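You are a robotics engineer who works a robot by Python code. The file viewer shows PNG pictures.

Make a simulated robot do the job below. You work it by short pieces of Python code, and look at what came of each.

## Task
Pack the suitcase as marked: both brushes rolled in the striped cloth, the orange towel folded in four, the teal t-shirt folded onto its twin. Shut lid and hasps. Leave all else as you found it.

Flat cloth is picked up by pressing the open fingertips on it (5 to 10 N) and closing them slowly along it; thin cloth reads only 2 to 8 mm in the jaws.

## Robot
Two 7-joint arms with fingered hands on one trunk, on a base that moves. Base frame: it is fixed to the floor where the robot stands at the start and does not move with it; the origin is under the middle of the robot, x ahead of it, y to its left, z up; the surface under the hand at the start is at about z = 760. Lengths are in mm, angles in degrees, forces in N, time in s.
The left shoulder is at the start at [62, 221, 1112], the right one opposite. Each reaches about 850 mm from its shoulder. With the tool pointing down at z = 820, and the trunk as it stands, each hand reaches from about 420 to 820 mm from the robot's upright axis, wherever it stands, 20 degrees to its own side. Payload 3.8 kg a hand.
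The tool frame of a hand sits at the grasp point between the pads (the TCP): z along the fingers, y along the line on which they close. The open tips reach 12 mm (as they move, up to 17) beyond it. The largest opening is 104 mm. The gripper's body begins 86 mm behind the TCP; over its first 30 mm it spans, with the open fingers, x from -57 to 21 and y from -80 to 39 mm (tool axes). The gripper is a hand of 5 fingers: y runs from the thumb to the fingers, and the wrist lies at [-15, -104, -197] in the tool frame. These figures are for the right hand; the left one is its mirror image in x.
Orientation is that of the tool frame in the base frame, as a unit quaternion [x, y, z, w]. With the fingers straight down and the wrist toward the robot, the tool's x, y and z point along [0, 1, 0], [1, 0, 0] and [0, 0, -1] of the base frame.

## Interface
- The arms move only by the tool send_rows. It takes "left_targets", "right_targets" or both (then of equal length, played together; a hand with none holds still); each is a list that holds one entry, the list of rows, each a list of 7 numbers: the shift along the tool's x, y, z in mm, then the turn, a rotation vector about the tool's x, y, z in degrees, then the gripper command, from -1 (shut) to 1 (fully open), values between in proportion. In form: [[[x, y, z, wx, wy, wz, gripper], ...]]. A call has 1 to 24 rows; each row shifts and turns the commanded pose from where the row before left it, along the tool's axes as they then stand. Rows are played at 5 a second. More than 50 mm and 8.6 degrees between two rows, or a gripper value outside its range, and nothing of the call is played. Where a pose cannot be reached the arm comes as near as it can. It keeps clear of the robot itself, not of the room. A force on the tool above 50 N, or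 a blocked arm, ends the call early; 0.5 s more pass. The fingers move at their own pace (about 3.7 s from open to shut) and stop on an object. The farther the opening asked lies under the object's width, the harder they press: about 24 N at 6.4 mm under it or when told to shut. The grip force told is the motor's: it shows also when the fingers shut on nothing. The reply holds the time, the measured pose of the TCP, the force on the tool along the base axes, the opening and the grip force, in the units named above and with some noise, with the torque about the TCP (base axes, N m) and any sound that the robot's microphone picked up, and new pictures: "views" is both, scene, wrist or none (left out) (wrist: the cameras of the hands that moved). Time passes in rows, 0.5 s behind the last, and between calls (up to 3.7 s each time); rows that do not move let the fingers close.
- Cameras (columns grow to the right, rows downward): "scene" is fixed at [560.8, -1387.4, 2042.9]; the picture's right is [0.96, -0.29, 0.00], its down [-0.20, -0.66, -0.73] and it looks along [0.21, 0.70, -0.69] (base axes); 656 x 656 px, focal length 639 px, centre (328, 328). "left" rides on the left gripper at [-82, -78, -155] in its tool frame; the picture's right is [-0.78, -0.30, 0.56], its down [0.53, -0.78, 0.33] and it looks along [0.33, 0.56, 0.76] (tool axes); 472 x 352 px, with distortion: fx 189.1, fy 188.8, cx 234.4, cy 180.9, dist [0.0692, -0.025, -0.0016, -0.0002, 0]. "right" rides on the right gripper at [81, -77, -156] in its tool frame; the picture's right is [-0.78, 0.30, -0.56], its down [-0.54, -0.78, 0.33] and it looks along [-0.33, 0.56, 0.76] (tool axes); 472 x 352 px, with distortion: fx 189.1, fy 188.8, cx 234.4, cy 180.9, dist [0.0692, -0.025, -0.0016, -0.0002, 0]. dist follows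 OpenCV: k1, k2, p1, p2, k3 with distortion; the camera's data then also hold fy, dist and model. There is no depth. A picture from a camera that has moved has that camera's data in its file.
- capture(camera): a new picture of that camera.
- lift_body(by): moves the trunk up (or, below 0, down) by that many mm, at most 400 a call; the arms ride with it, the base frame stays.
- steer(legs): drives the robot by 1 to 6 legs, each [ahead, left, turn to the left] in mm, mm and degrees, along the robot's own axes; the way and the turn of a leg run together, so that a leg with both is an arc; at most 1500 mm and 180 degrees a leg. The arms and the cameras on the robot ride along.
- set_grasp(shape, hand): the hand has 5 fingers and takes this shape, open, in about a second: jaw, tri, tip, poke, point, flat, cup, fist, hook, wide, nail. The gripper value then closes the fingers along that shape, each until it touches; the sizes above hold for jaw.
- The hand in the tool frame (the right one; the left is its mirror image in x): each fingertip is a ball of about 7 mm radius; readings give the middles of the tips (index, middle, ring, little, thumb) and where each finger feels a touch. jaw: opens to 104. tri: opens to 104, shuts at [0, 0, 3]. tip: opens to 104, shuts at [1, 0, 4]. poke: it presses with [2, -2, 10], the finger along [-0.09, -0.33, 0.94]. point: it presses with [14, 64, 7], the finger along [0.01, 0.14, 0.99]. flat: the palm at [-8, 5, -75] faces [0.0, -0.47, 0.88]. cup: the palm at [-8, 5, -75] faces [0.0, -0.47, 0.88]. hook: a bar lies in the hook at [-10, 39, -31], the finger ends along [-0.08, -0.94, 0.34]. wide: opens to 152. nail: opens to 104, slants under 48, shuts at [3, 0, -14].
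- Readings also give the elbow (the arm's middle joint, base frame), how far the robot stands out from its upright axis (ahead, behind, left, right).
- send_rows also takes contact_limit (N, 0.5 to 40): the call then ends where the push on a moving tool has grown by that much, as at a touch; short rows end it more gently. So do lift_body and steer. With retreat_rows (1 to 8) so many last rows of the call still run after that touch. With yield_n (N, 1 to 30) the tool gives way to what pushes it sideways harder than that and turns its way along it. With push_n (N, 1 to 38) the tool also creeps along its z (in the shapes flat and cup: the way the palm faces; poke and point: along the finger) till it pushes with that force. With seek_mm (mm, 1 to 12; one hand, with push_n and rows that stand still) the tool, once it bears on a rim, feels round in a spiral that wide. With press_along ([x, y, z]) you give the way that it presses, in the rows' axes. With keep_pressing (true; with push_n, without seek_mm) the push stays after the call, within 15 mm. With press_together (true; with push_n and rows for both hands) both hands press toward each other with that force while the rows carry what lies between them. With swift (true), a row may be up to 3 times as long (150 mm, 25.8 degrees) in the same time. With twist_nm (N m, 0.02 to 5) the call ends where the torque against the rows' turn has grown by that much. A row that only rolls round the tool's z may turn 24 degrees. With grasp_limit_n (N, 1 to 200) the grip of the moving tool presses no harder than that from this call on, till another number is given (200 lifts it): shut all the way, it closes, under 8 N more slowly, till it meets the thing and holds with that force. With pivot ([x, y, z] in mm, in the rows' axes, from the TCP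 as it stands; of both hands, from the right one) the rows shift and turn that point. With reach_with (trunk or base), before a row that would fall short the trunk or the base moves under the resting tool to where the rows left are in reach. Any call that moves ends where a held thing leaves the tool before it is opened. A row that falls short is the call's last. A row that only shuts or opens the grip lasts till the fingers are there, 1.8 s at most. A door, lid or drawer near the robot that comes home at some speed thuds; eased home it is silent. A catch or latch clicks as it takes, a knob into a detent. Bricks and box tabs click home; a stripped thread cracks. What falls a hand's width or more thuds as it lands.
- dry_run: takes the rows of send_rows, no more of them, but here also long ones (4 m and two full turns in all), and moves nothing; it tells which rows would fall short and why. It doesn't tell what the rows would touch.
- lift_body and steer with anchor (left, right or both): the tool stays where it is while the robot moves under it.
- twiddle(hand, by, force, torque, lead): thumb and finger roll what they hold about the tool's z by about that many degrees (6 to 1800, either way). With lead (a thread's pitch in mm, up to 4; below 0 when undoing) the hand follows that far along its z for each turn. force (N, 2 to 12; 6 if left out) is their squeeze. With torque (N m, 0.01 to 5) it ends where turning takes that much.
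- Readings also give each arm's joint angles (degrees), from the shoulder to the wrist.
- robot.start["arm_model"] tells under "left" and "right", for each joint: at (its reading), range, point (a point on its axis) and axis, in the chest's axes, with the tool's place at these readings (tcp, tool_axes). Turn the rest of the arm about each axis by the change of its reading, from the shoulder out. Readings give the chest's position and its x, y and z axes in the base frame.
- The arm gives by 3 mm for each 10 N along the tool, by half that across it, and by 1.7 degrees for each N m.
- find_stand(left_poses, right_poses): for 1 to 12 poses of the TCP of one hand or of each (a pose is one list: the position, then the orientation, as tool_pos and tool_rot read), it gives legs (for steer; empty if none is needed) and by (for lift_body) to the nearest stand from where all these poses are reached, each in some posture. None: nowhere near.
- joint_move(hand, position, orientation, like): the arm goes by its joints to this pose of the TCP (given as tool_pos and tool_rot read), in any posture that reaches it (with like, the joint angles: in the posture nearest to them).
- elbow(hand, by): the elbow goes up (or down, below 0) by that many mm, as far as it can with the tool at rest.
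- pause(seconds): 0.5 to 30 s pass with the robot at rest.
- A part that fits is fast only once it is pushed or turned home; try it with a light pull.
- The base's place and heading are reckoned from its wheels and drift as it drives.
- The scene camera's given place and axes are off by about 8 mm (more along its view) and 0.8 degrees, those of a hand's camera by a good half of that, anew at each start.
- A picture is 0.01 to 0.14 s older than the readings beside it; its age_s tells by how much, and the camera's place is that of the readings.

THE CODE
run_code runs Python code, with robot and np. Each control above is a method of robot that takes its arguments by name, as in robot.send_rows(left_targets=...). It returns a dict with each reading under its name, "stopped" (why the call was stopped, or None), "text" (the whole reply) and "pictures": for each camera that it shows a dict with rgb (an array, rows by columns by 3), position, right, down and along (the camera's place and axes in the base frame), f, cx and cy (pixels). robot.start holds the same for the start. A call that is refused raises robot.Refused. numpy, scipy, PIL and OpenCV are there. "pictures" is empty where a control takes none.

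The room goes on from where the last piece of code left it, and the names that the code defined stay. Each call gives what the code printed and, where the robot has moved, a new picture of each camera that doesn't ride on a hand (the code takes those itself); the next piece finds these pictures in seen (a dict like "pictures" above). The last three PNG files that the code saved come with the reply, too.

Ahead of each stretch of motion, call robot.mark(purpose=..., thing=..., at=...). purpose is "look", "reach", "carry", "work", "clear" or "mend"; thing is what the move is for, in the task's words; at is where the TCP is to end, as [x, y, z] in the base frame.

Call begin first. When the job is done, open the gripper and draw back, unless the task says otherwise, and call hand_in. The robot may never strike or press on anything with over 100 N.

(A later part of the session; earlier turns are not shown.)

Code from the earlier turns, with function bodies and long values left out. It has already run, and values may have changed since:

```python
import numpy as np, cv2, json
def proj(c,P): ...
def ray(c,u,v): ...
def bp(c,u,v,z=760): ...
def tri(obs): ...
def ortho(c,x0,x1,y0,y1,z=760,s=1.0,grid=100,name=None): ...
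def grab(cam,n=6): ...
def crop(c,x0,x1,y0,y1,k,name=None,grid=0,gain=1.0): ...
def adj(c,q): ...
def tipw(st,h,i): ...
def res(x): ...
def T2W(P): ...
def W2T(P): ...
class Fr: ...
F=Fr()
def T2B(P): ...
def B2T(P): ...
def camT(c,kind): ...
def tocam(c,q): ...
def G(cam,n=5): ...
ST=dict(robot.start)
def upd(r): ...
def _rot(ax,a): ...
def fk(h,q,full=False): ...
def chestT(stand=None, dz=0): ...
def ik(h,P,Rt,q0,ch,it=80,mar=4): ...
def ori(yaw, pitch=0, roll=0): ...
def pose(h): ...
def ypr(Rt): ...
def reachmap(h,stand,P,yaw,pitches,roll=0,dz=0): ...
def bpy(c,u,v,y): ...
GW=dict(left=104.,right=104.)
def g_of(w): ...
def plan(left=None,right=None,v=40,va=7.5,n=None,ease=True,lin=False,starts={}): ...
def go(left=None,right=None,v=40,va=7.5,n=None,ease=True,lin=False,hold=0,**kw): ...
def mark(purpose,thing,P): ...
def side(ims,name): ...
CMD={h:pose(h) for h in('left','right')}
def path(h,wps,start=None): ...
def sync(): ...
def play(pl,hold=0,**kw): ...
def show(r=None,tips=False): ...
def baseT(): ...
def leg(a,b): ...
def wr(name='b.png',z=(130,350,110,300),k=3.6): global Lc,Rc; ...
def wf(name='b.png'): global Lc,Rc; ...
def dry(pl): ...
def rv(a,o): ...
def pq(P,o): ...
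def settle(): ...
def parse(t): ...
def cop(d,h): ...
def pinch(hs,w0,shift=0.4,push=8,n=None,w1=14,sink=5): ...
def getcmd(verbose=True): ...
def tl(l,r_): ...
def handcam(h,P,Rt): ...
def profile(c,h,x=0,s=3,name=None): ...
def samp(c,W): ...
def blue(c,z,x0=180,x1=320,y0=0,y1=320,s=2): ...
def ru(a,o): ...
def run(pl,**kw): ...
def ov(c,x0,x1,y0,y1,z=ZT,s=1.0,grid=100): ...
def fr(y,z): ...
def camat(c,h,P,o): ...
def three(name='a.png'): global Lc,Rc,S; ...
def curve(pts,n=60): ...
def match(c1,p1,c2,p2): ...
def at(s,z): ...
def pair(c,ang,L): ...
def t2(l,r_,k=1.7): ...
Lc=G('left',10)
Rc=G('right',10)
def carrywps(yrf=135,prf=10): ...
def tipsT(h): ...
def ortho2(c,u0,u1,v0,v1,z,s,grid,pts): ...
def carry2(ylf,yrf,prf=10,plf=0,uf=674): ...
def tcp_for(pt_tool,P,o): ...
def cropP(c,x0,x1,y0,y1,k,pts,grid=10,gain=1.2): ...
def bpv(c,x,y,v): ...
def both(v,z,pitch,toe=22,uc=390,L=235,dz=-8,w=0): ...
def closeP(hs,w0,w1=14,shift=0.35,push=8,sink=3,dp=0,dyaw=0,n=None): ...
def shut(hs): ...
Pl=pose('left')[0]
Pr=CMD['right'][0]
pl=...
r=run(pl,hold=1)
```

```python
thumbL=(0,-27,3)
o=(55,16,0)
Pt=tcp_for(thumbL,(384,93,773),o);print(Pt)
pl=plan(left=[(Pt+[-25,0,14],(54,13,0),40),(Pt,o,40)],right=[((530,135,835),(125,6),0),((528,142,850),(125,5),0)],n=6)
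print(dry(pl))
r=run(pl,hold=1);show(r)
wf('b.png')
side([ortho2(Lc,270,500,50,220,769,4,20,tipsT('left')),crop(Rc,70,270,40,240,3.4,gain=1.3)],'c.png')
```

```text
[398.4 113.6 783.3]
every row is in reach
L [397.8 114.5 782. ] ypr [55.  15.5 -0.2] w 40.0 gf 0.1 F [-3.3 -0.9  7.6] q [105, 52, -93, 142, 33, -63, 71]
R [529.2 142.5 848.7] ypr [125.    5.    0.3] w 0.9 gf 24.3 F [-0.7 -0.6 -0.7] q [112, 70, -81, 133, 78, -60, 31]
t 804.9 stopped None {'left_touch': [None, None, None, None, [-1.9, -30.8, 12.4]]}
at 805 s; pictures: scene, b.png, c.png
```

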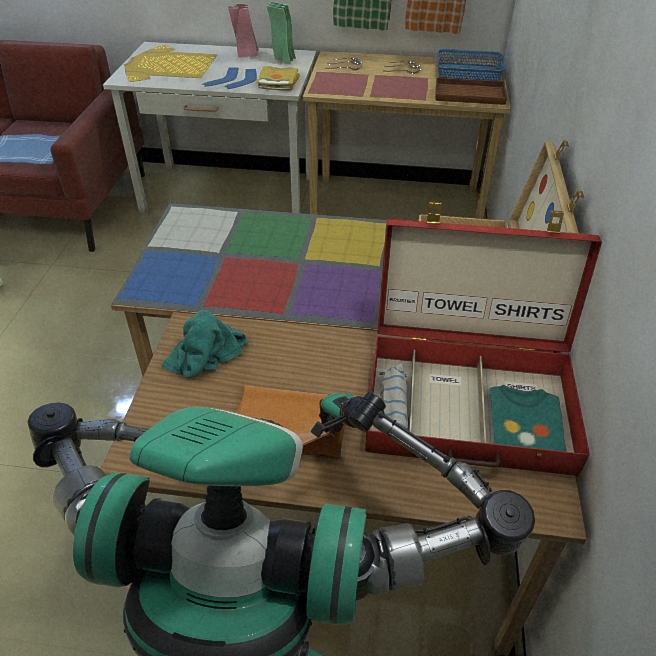

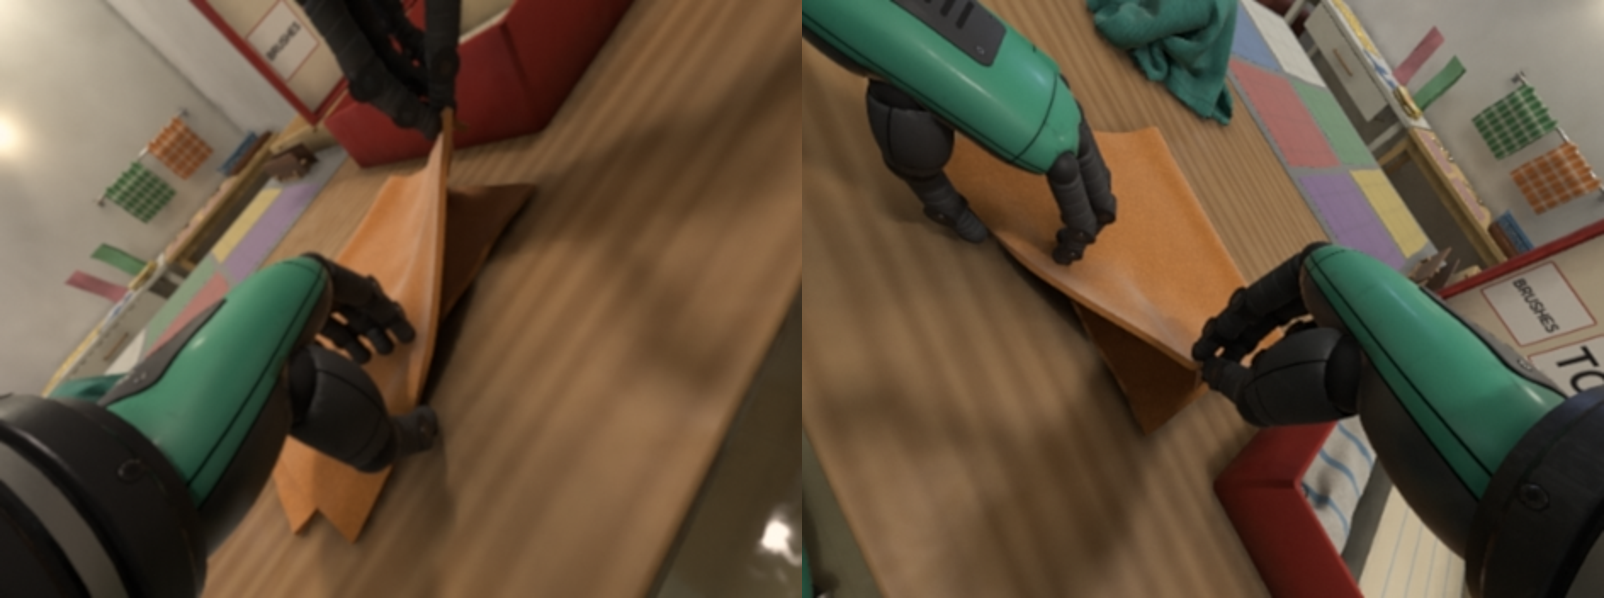

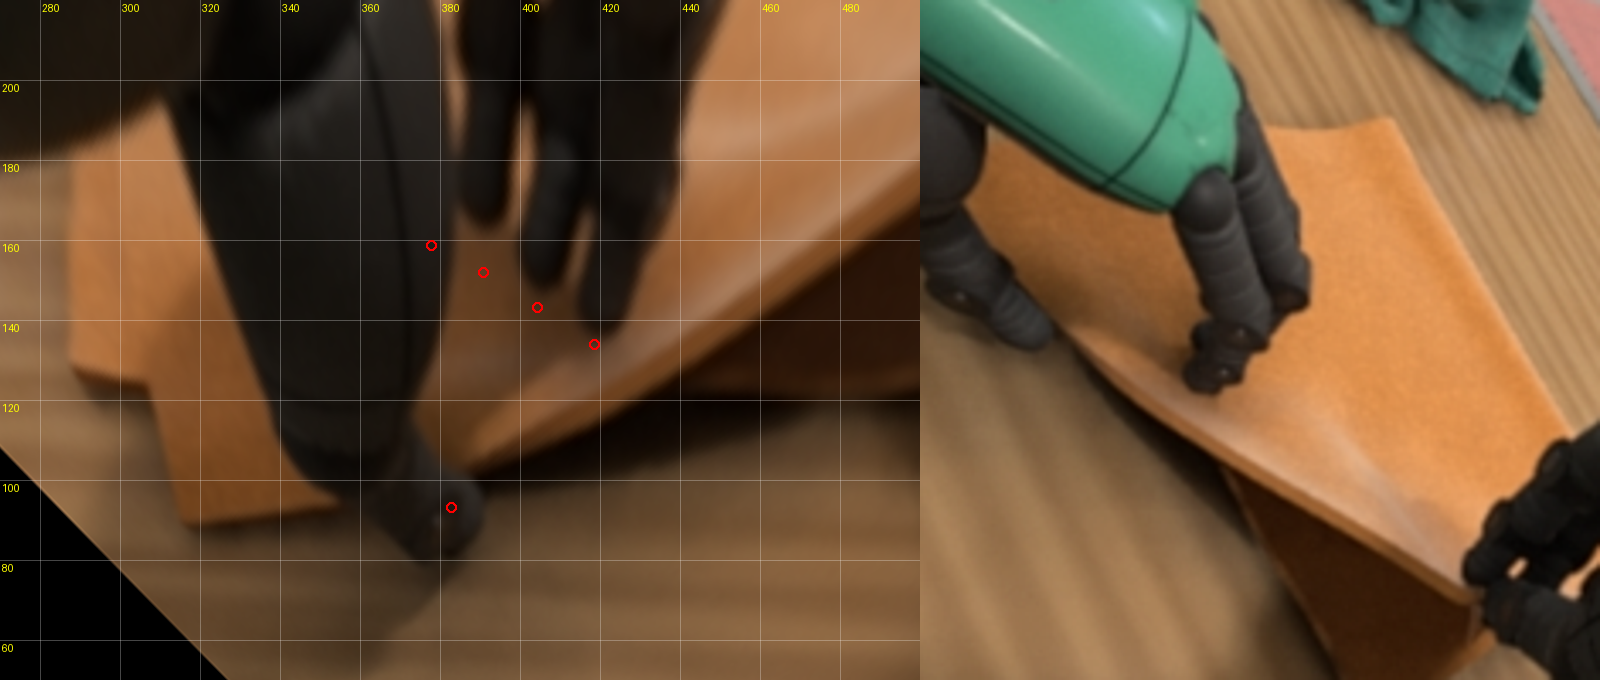

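```python
pl=plan(left=[((385,110,794),(56,12,0),36),((340,105,792),(58,6,0),30),((333,106,780),(58,4,0),29)],v=18)
r=run(pl)
r=go(left=[(None,None,29)],n=5,push_n=8);show(r);print(cop(ST,'left'))
wf('b.png')
side([ortho2(Lc,270,420,50,200,769,5,10,tipsT('left')),crop(Rc,40,200,30,190,4.7,gain=1.3)],'c.png')
```

```text
!! off by left [ 0.5  0.2 -2.6]
L [333.3 106.9 777. ] ypr [58.1  4.2 -0.3] w 28.5 gf 0.1 F [-0.1 -0.9  7.5] q [109, 62, -92, 142, 52, -64, 60]
R [529.4 142.2 848.6] ypr [125.    5.    0.3] w 0.9 gf 23.9 F [-0.5 -0.7 -0.6] q [112, 70, -81, 133, 78, -60, 31]
t 807.9 stopped None {'left_mean force': [-0.07, -0.98, 6.69], 'right_mean force': [-0.66, -0.32, -0.63]}
(array([-0.4, -0.3, -7.5]), array([ 6.1, 23.2]))
at 808 s; pictures: scene, b.png, c.png
```

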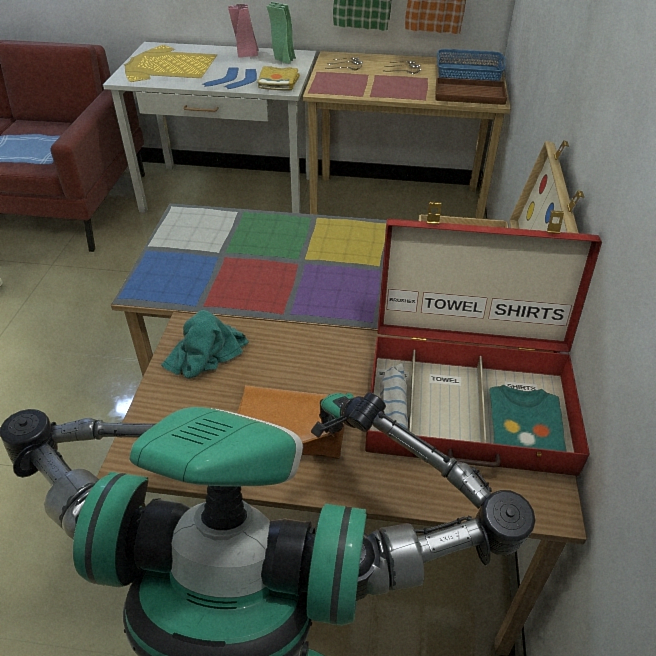

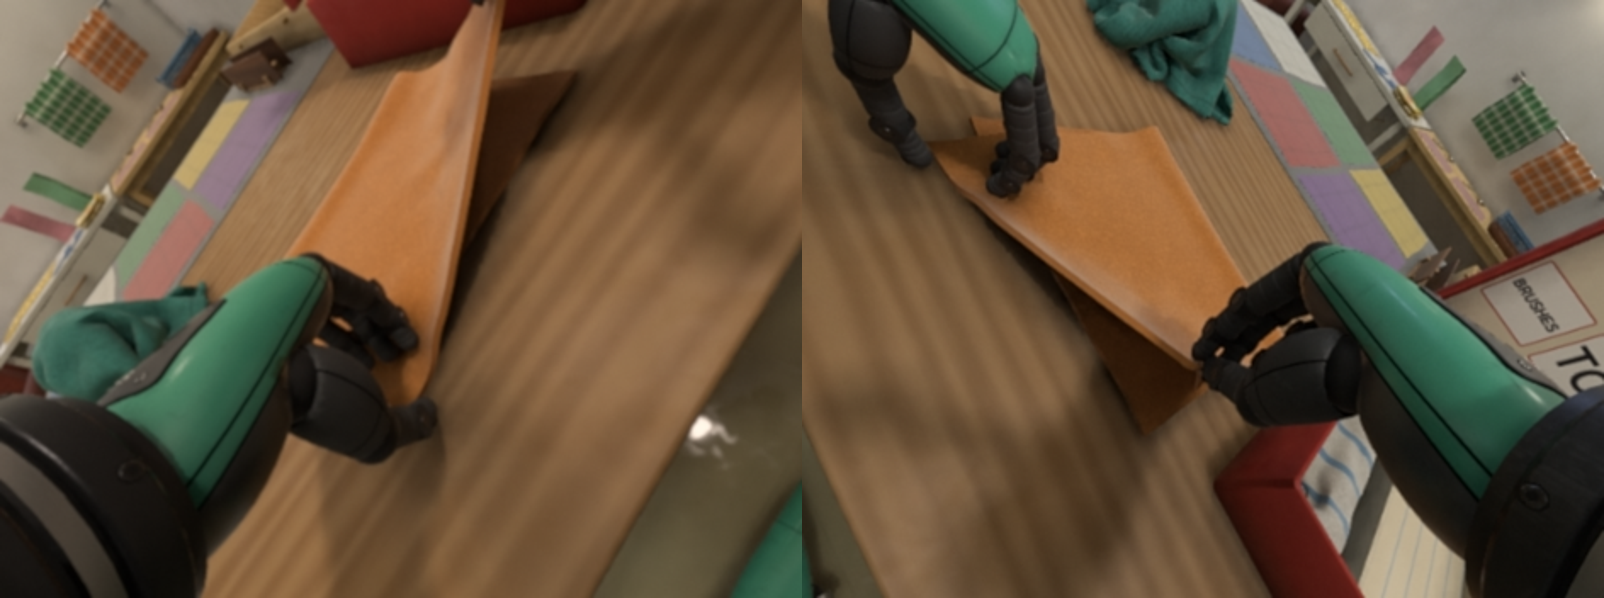

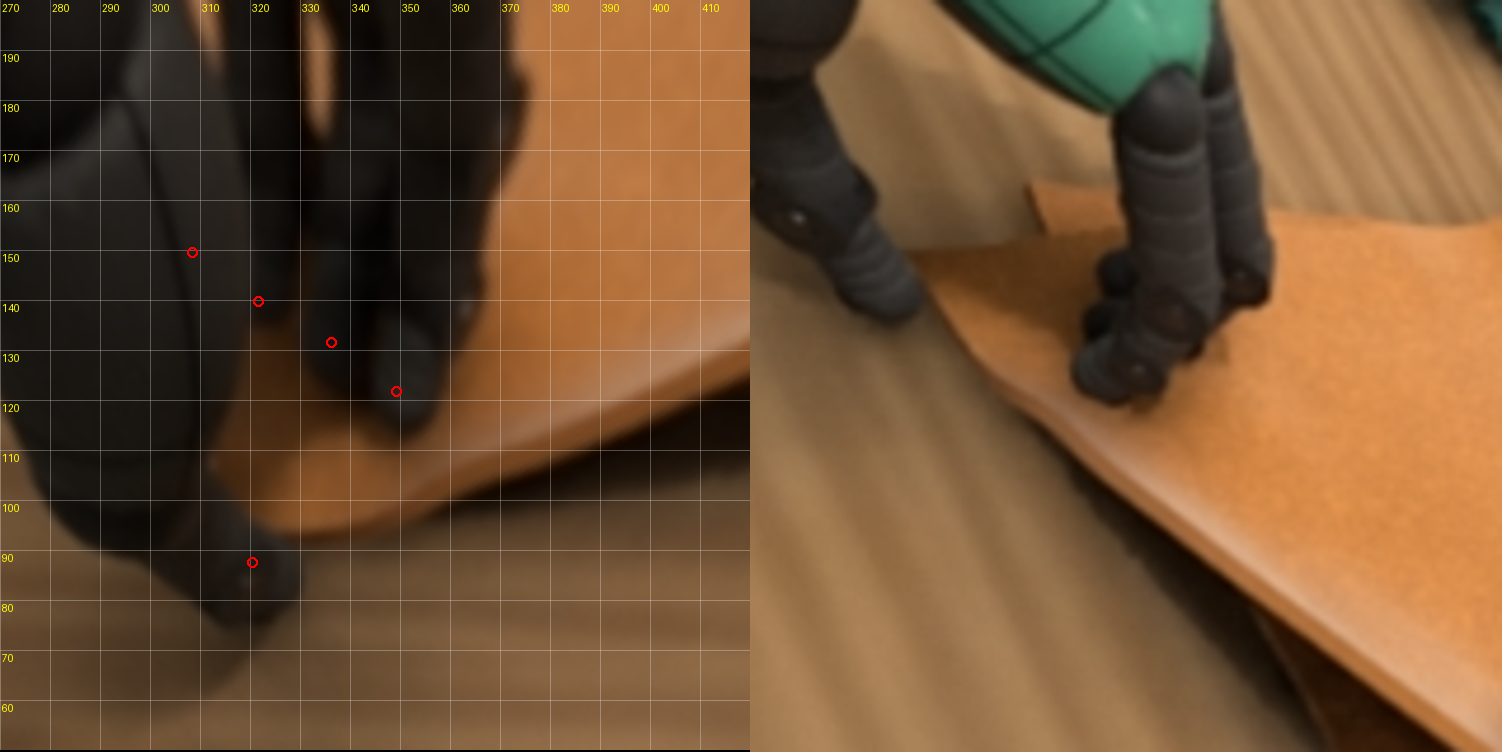

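```python
P=CMD['left'][0]
pl=plan(left=[(P+[1,1,-1],(55,9,0),27),(P+[3,5,-4],(48,17,0),14)],n=6,ease=False);print(dry(pl))
r=play(pl,push_n=8);show(r,tips=True);print(cop(ST,'left'))
wf('b.png')
side([crop(Lc,200,300,170,270,7.5,gain=1.4),crop(Rc,40,200,30,190,4.7,gain=1.3)],'c.png')
```

```text
every row is in reach
L [333.5 106.6 778.3] ypr [55.1  7.7  0. ] w 26.7 gf 0.0 F [-2.4 -4.9 14.7] q [108, 64, -93, 144, 49, -60, 58]
   tips [[-5.6, 19.6, 4.6], [10.5, 20.8, 3.7], [28.4, 20.7, 0.2], [43.2, 22.9, -11.6], [-0.9, -22.5, 3.5]]
R [529.5 141.4 849.2] ypr [125.    5.1   0.4] w 0.9 gf 23.5 F [-0.5 -0.4 -0.4] q [112, 70, -81, 133, 78, -60, 31]
   tips [[6.6, 6.1, 4.1], [-12.3, 10.1, 4.0], [-28.2, 2.0, 1.1], [-42.6, 4.5, -11.4], [-2.9, -1.1, -0.7]]
t 808.8 stopped None {'left_touch': [None, None, None, None, [-5.0, -26.8, 12.6]], 'left hand out of reach, approached as far as the arm can': 'row 2 (row 2: joint 4 at its end (1 is at the shoulder); short by 0.0 mm and 0.0 degrees)'}
(array([ -0.9,  -3.4, -15.3]), array([ -3.8, -20.8]))
at 809 s; pictures: scene, b.png, c.png
```

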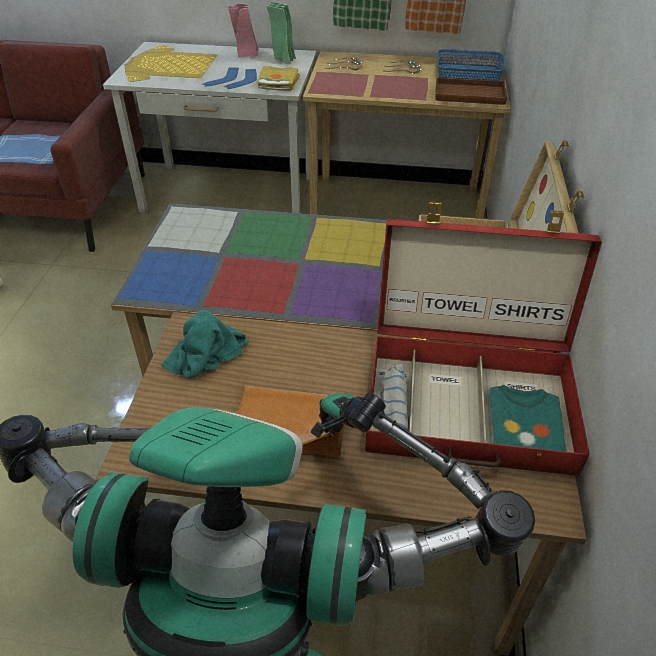

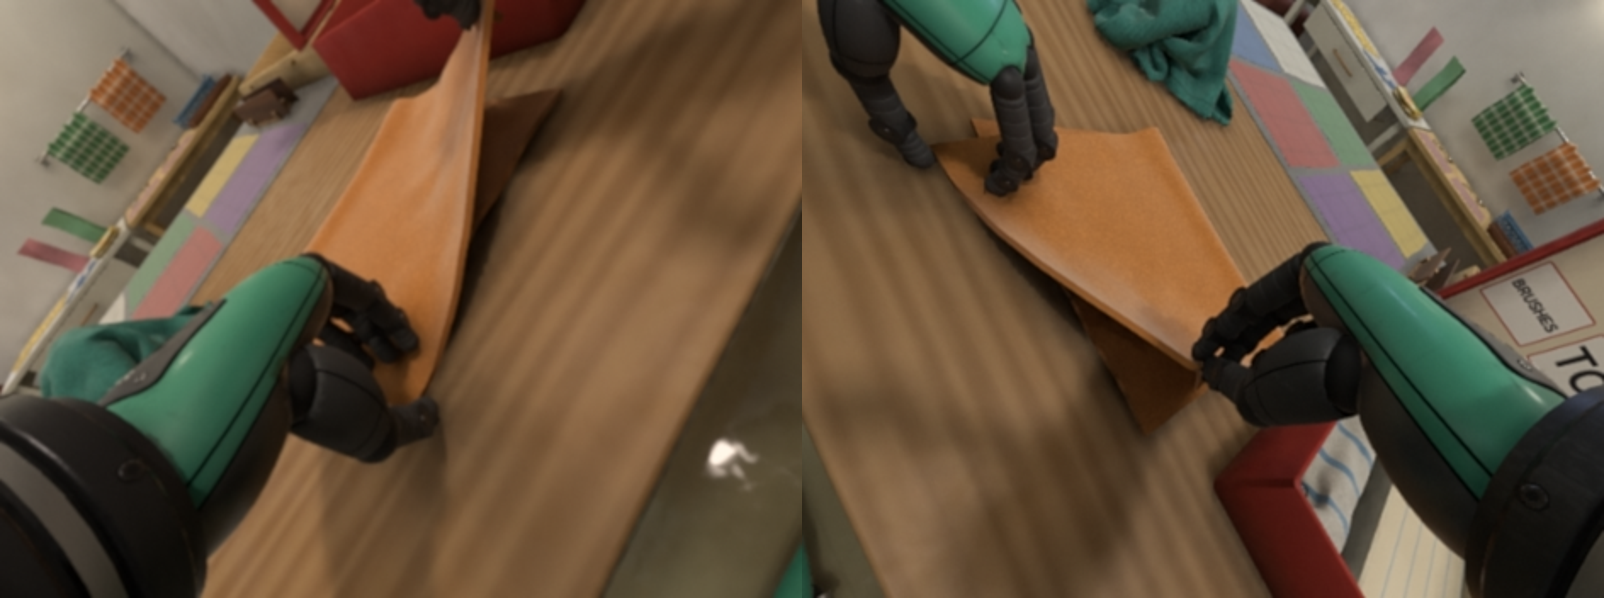

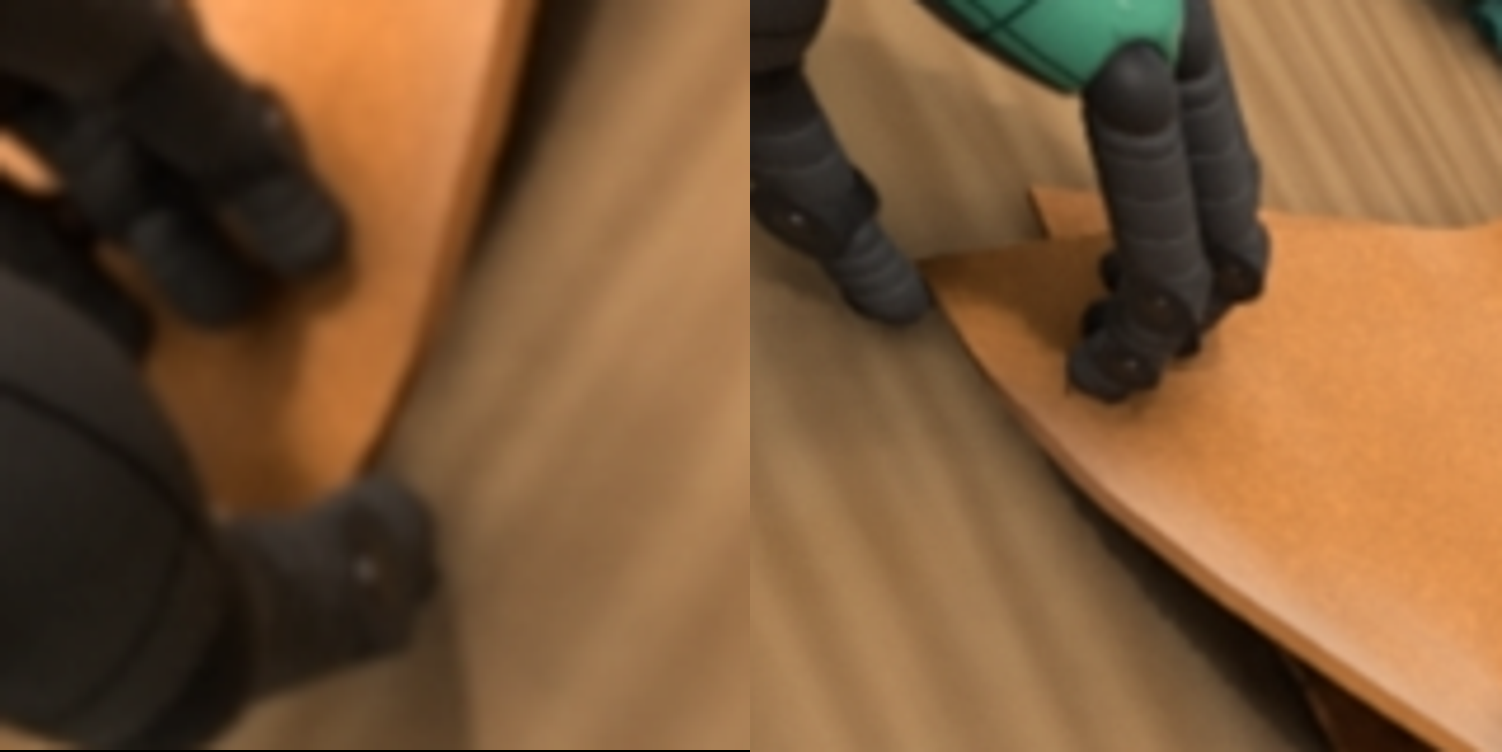

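```python
P=pose('left')[0];CMD['left']=pose('left');GW['left']=27
pl=plan(left=[(P+[2,3,-2.5],(50,9.5,0),13)],n=5,ease=False);print(dry(pl))
r=play(pl,push_n=9);show(r,tips=True);print(cop(ST,'left'))
wf('b.png')
side([crop(Lc,200,300,170,270,7.5,gain=1.4),crop(Rc,40,200,30,190,4.7,gain=1.3)],'c.png')
```

```text
every row is in reach
L [336.4 111.6 775. ] ypr [50.1 10.2  0.3] w 11.2 gf 0.0 F [ 0.7 -0.1 11. ] q [106, 67, -93, 143, 48, -53, 52]
   tips [[-6.5, 13.1, 4.7], [11.2, 10.9, 3.4], [26.7, 13.2, -0.2], [43.4, 16.9, -11.6], [-0.1, -4.5, 0.1]]
R [529.8 142.  848.9] ypr [125.    5.    0.3] w 0.9 gf 23.8 F [-0.7 -0.7 -1. ] q [112, 70, -81, 133, 78, -60, 31]
   tips [[6.6, 6.1, 4.1], [-12.3, 10.1, 4.0], [-28.2, 2.0, 1.1], [-42.6, 4.5, -11.4], [-2.9, -1.1, -0.7]]
t 810.3 stopped None {}
(array([ -0.6,   2.3, -10.8]), array([5.4, 3.8]))
at 810 s; pictures: scene, b.png, c.png
```

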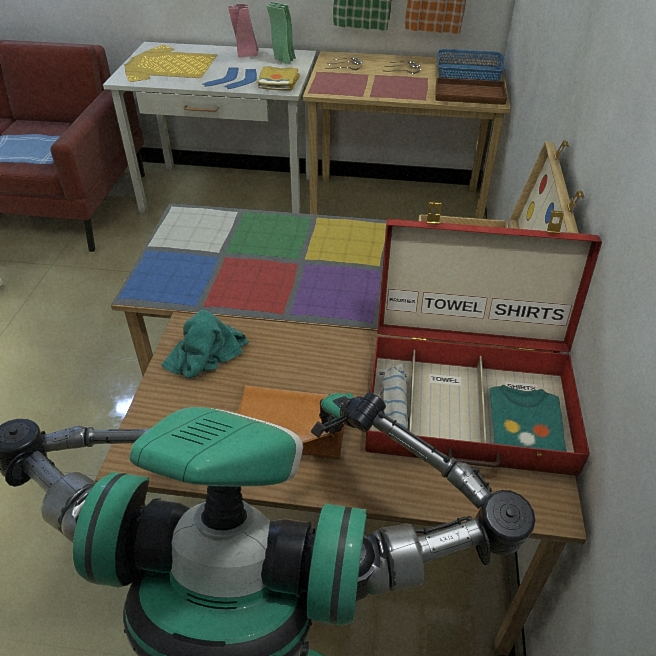

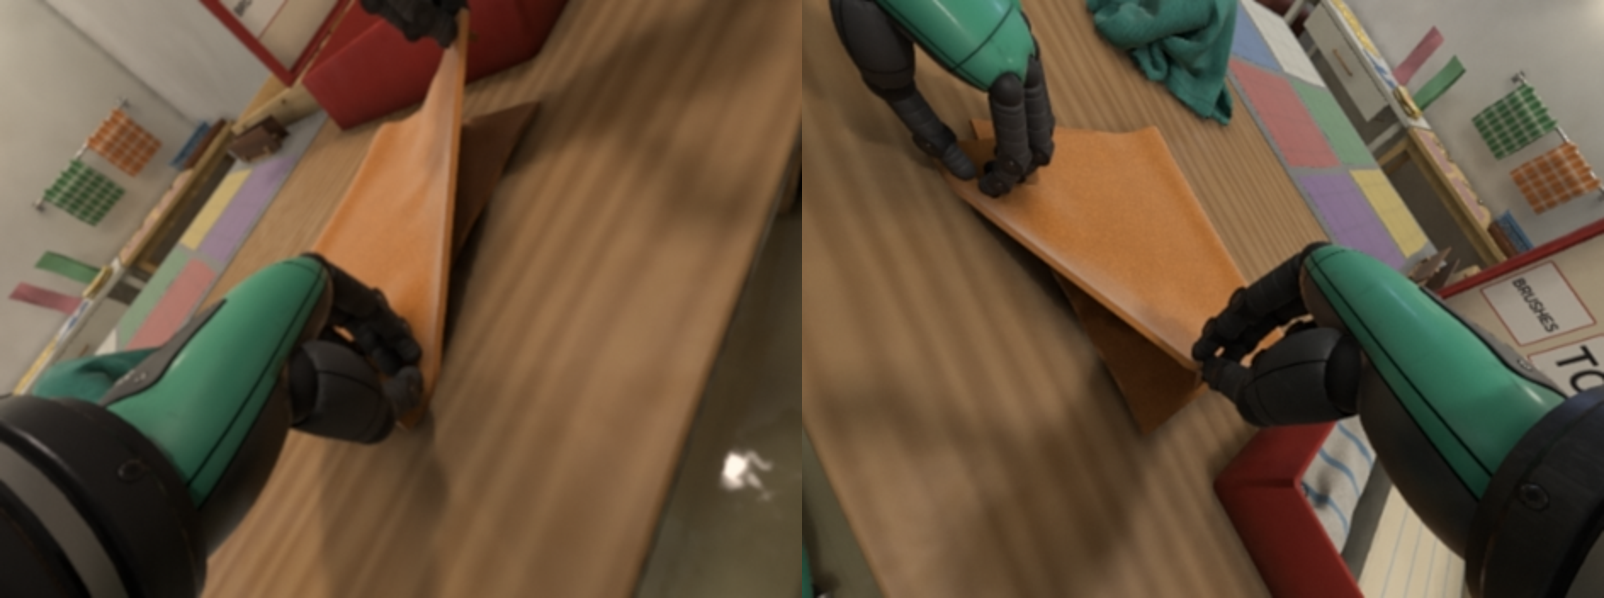

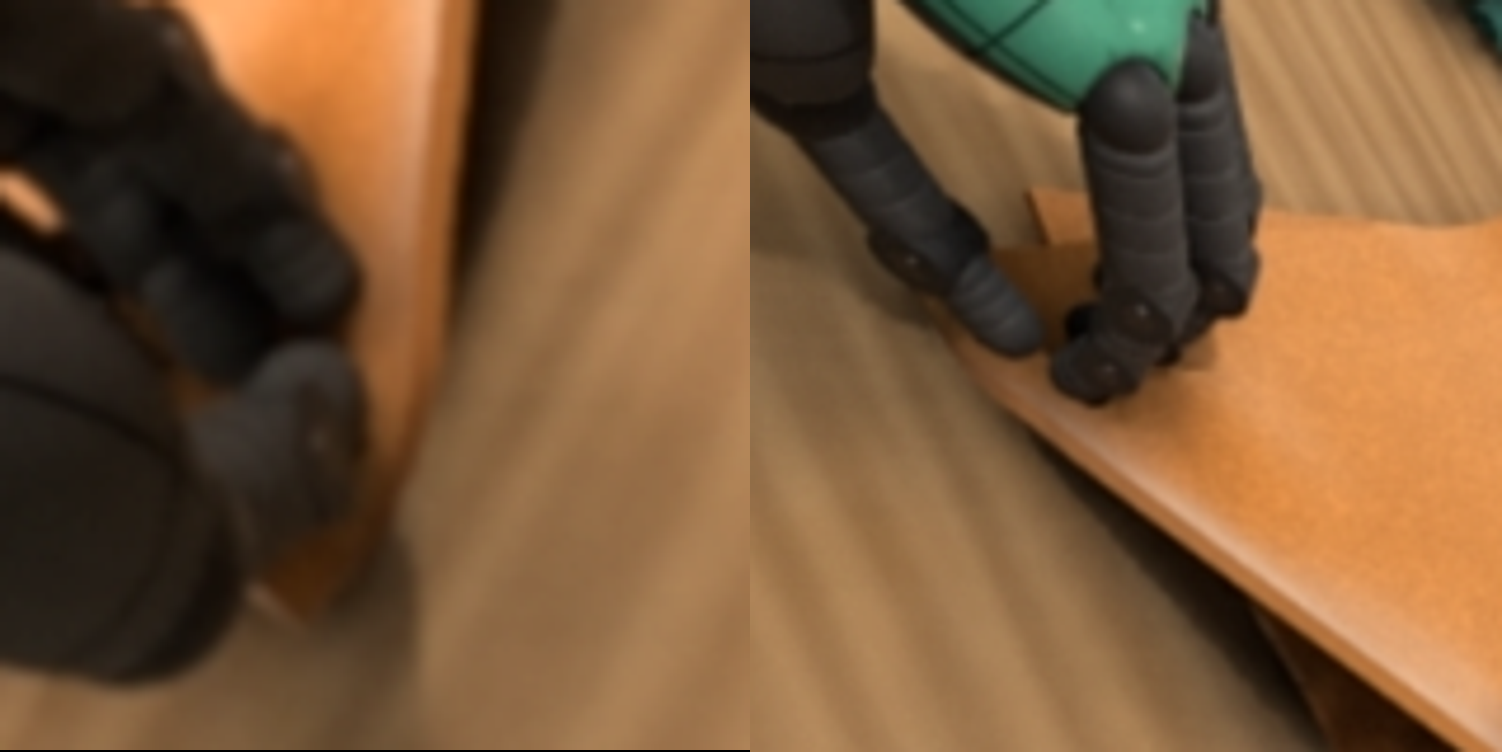

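```python
P=pose('left')[0]
pl=plan(left=[(P+[0,1,13],(48,8,0),14),((337,121,793),(44,5,0),48)],n=6,ease=False)
r=run(pl,hold=2);show(r)
wf('b.png')
side([ortho2(Lc,270,420,50,200,769,5,10,tipsT('left')),ortho2(Rc,270,420,50,200,769,5,10,tipsT('left'))],'c.png')
```

```text
!! off by left [-0.1  0.1 -4.4]
L [336.9 121.1 788.6] ypr [44.2  4.8 -0.4] w 45.0 gf 0.1 F [-0.2 -0.2  0.5] q [110, 64, -91, 137, 65, -54, 38]
R [529.7 142.8 848.7] ypr [125.    5.    0.3] w 0.9 gf 24.3 F [-0.4 -0.7 -0.7] q [112, 70, -81, 133, 78, -60, 31]
t 812.1 stopped None {'left_mean force': [-0.28, -0.2, 0.51], 'right_mean force': [-0.66, -0.54, -0.63]}
at 812 s; pictures: scene, b.png, c.png
```

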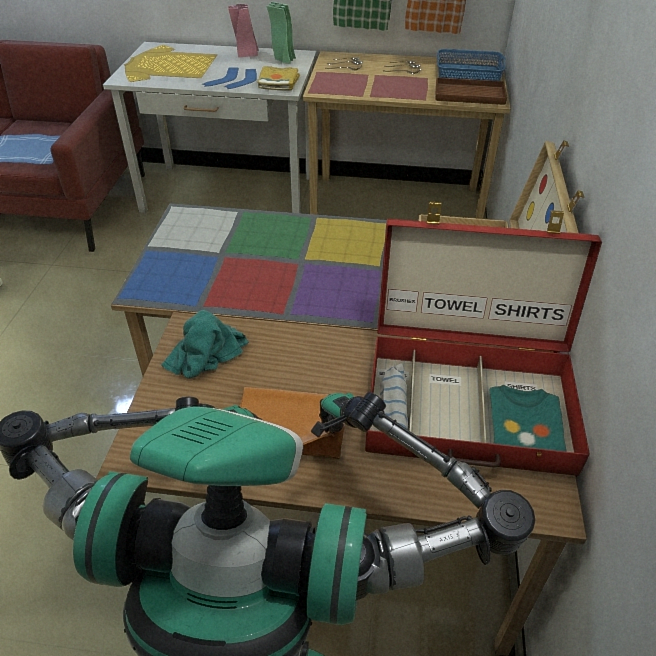

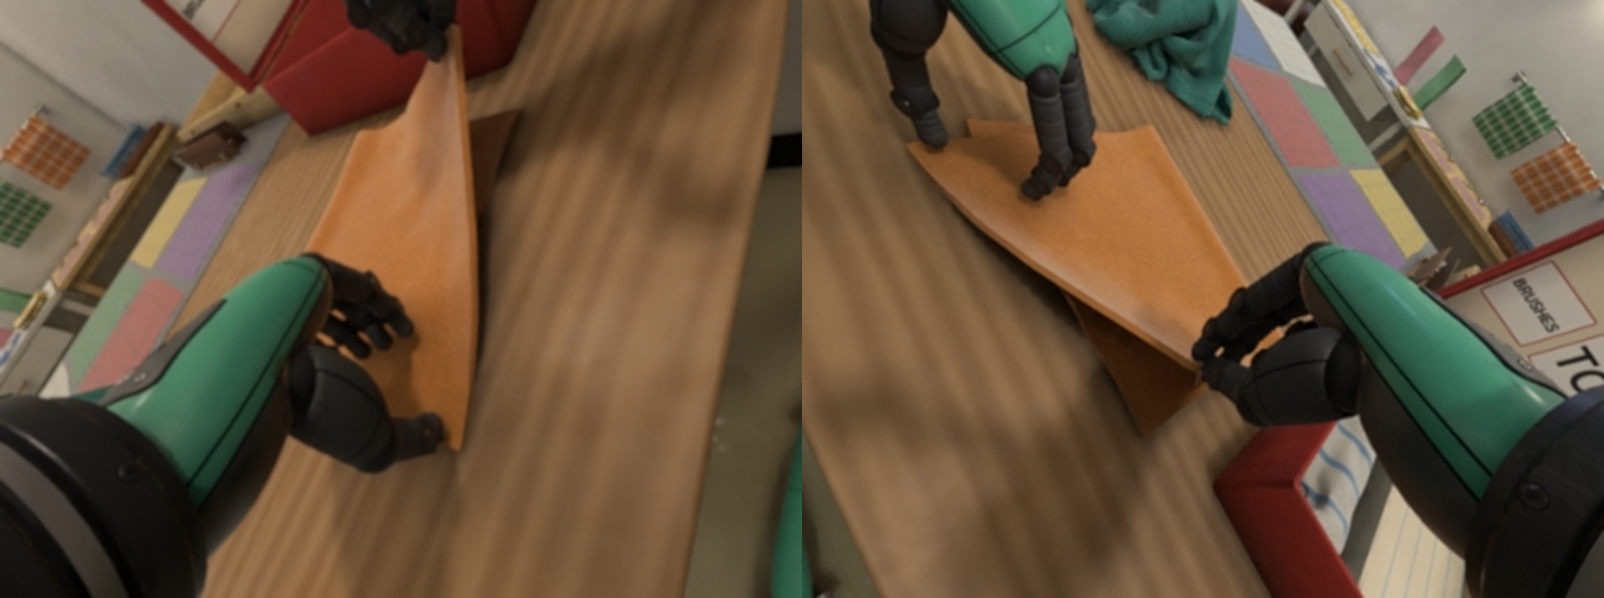

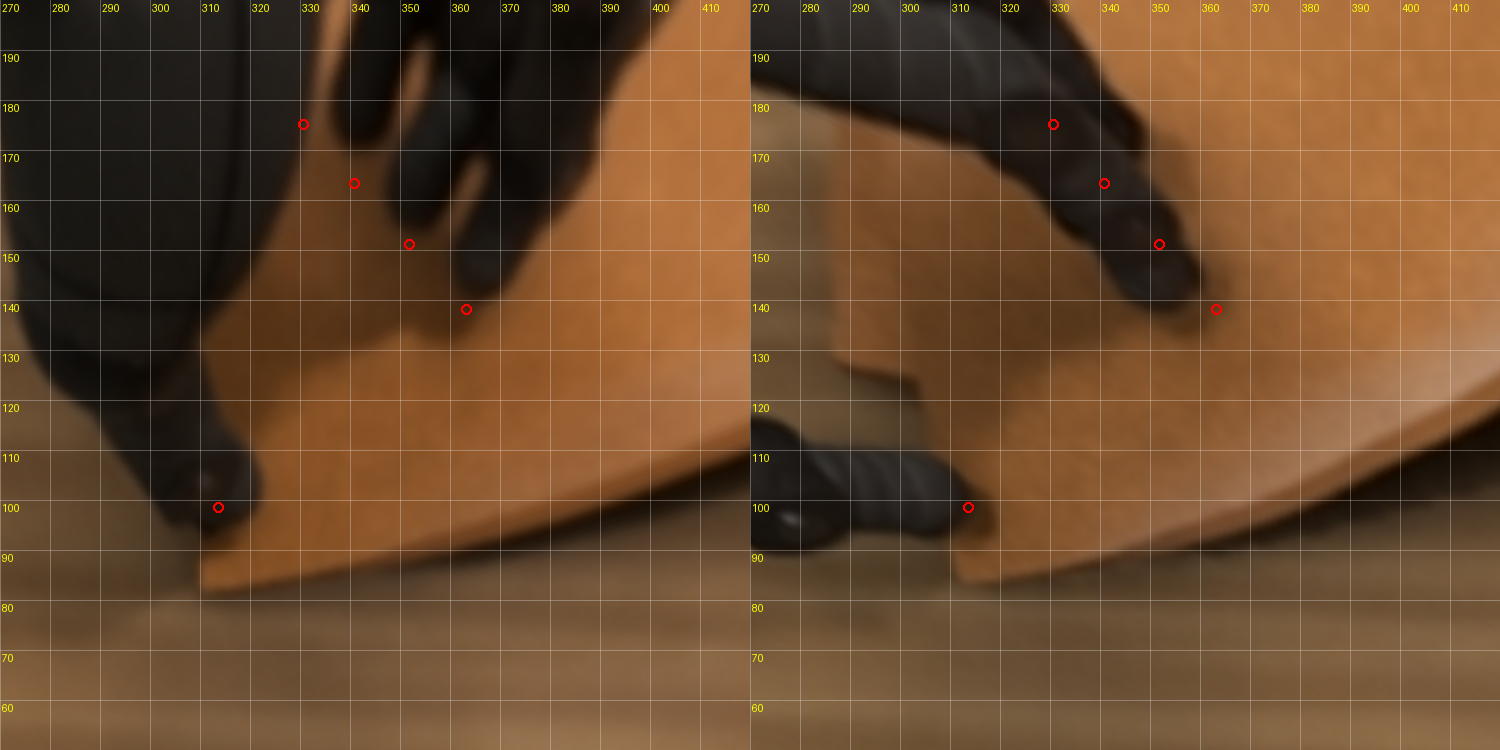

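```python
r=go(left=[((340,116,782),(44,3.5,0),46)],n=2,ease=False)
r=go(left=[(None,None,46)],n=5,push_n=8);print(pose('left')[0],cop(ST,'left'))
r=closeP(['left'],46,14,shift=0.35,push=8,sink=4,dp=4,dyaw=0,n=8)
wf('b.png')
side([crop(Lc,200,300,170,270,7.5,gain=1.4),crop(Rc,40,200,30,190,4.7,gain=1.3)],'c.png')
```

```text
!! off by left [-0.5  1.  -2.9]
[340.1 117.  778.6] (array([ 1.5, -0.7, -8.4]), array([3.8, 6.7]))
closing: None [(13.3, 776.5, (array([-0.8, -0.4, -9.5]), array([4. , 9.5])))]
at 817 s; pictures: scene, b.png, c.png
```

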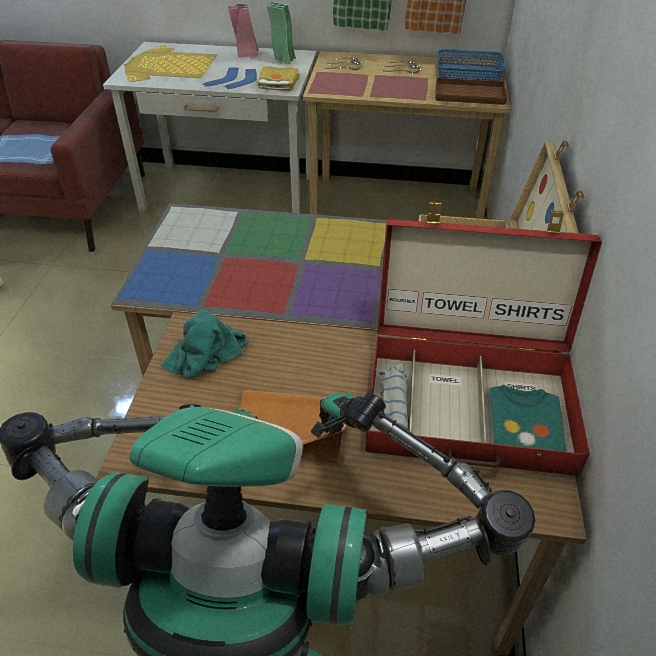

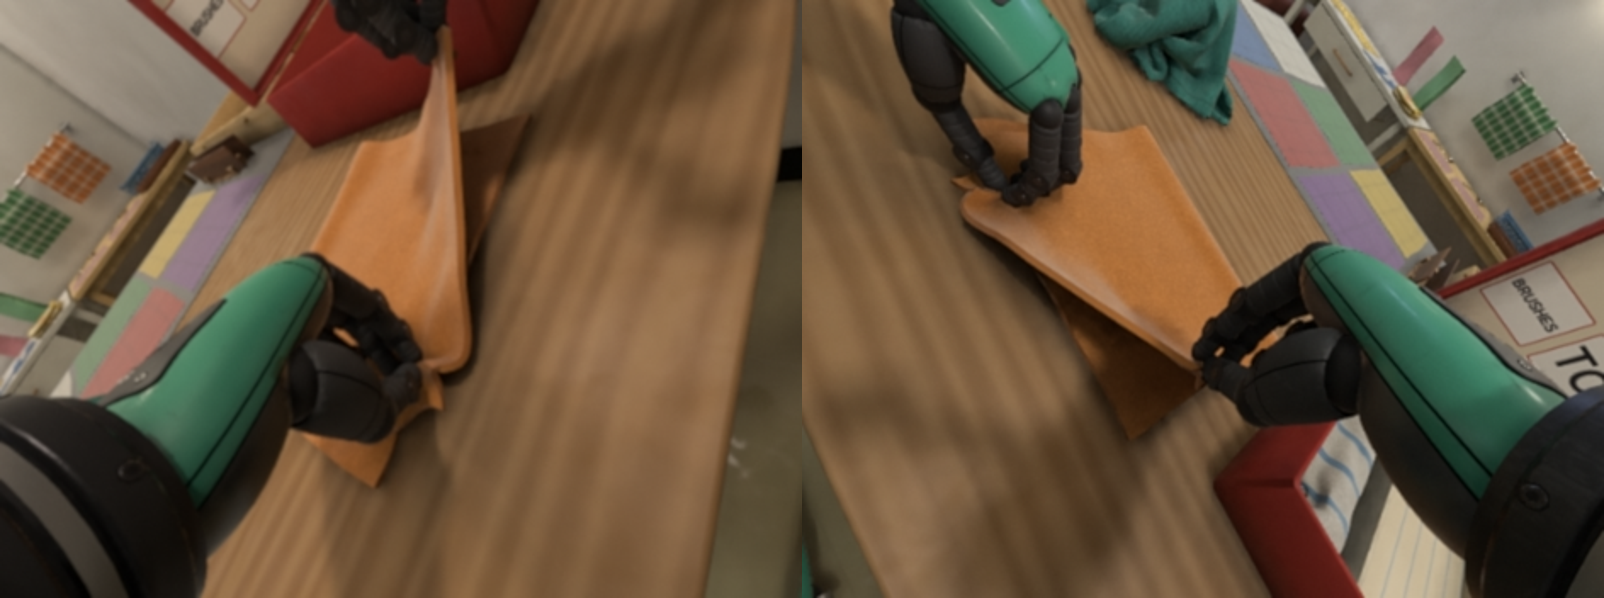

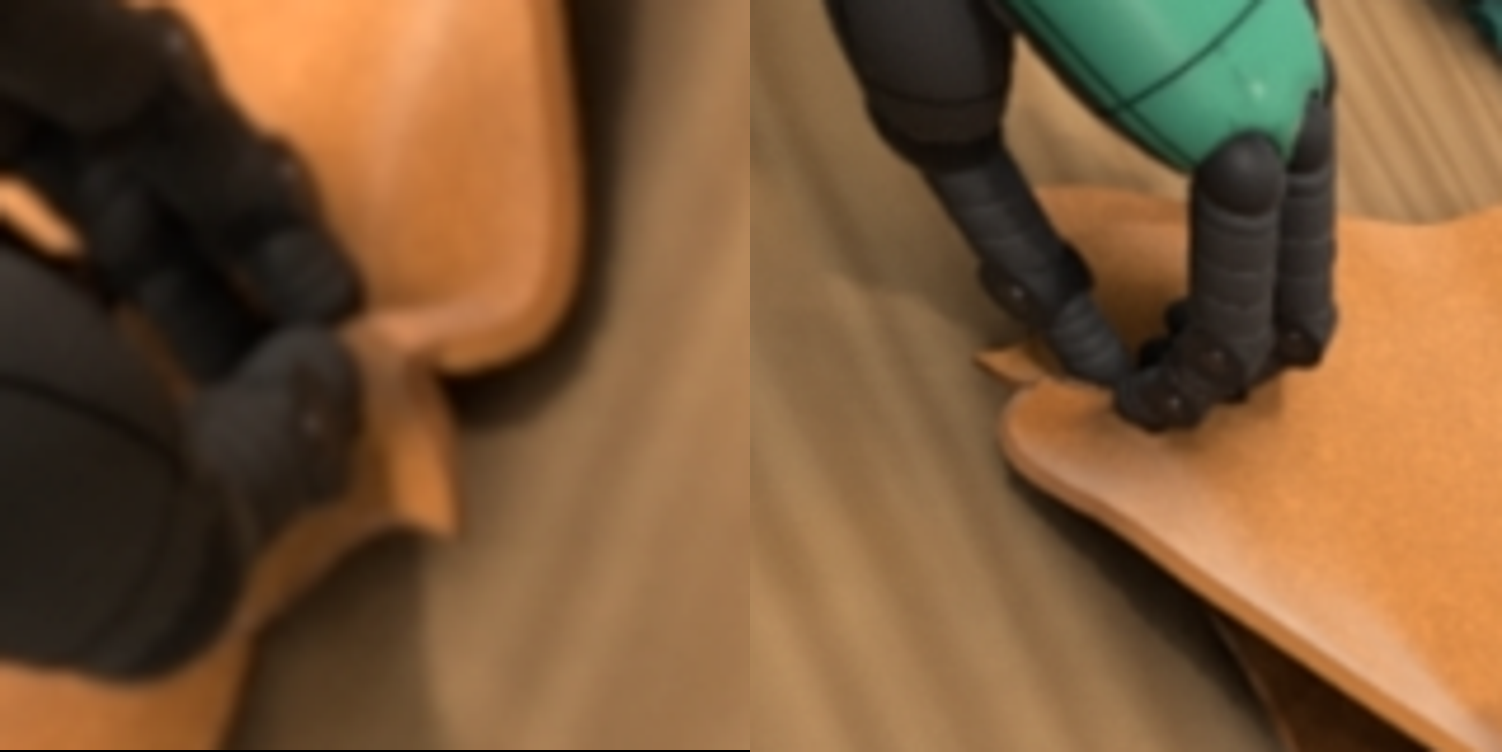

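```python
r=shut(['left'])
P=CMD['left'][0]
r=run(plan(left=[(P+[0,1,14],None,0),((328,140,835),(50,5,0),0)],right=[((530,142,847),None,0),((533,142,842),None,0)],n=6),hold=1);show(r)
wf('b.png')
side([ortho(Lc,220,600,30,350,z=766,s=2.3,grid=20),ortho(Rc,220,600,30,350,z=766,s=2.3,grid=20)],'c.png')
```

```text
L [348.3 125.1 777.1] ypr [43.9  7.6 -0.1] w 4.7 gf 23.3 F [0.4 1.4 9.2] q [107, 63, -92, 137, 58, -51, 41]
R [529.8 142.5 848.8] ypr [125.    5.    0.3] w 0.9 gf 23.9 F [-0.4 -0.7 -0.5] q [112, 70, -81, 133, 78, -60, 31]
t 817.9 stopped None {'left_mean force': [0.85, 0.22, 9.55], 'right_mean force': [-0.69, -0.53, -0.63]}
L [340.  132.  814.8] ypr [47.6  5.6 -0.6] w 0.9 gf 24.7 F [-0.3 -0.3  0.4] q [112, 62, -87, 136, 67, -57, 41]
R [533.5 142.7 842.2] ypr [125.    5.    0.3] w 0.9 gf 24.6 F [-0.3 -0.6 -0.3] q [111, 71, -82, 133, 77, -59, 30]
t 819.2 stopped stopped in row 4 (left hand): the held thing left the tool; the commanded pose is now the measured one {}
at 819 s; pictures: scene, b.png, c.png
```

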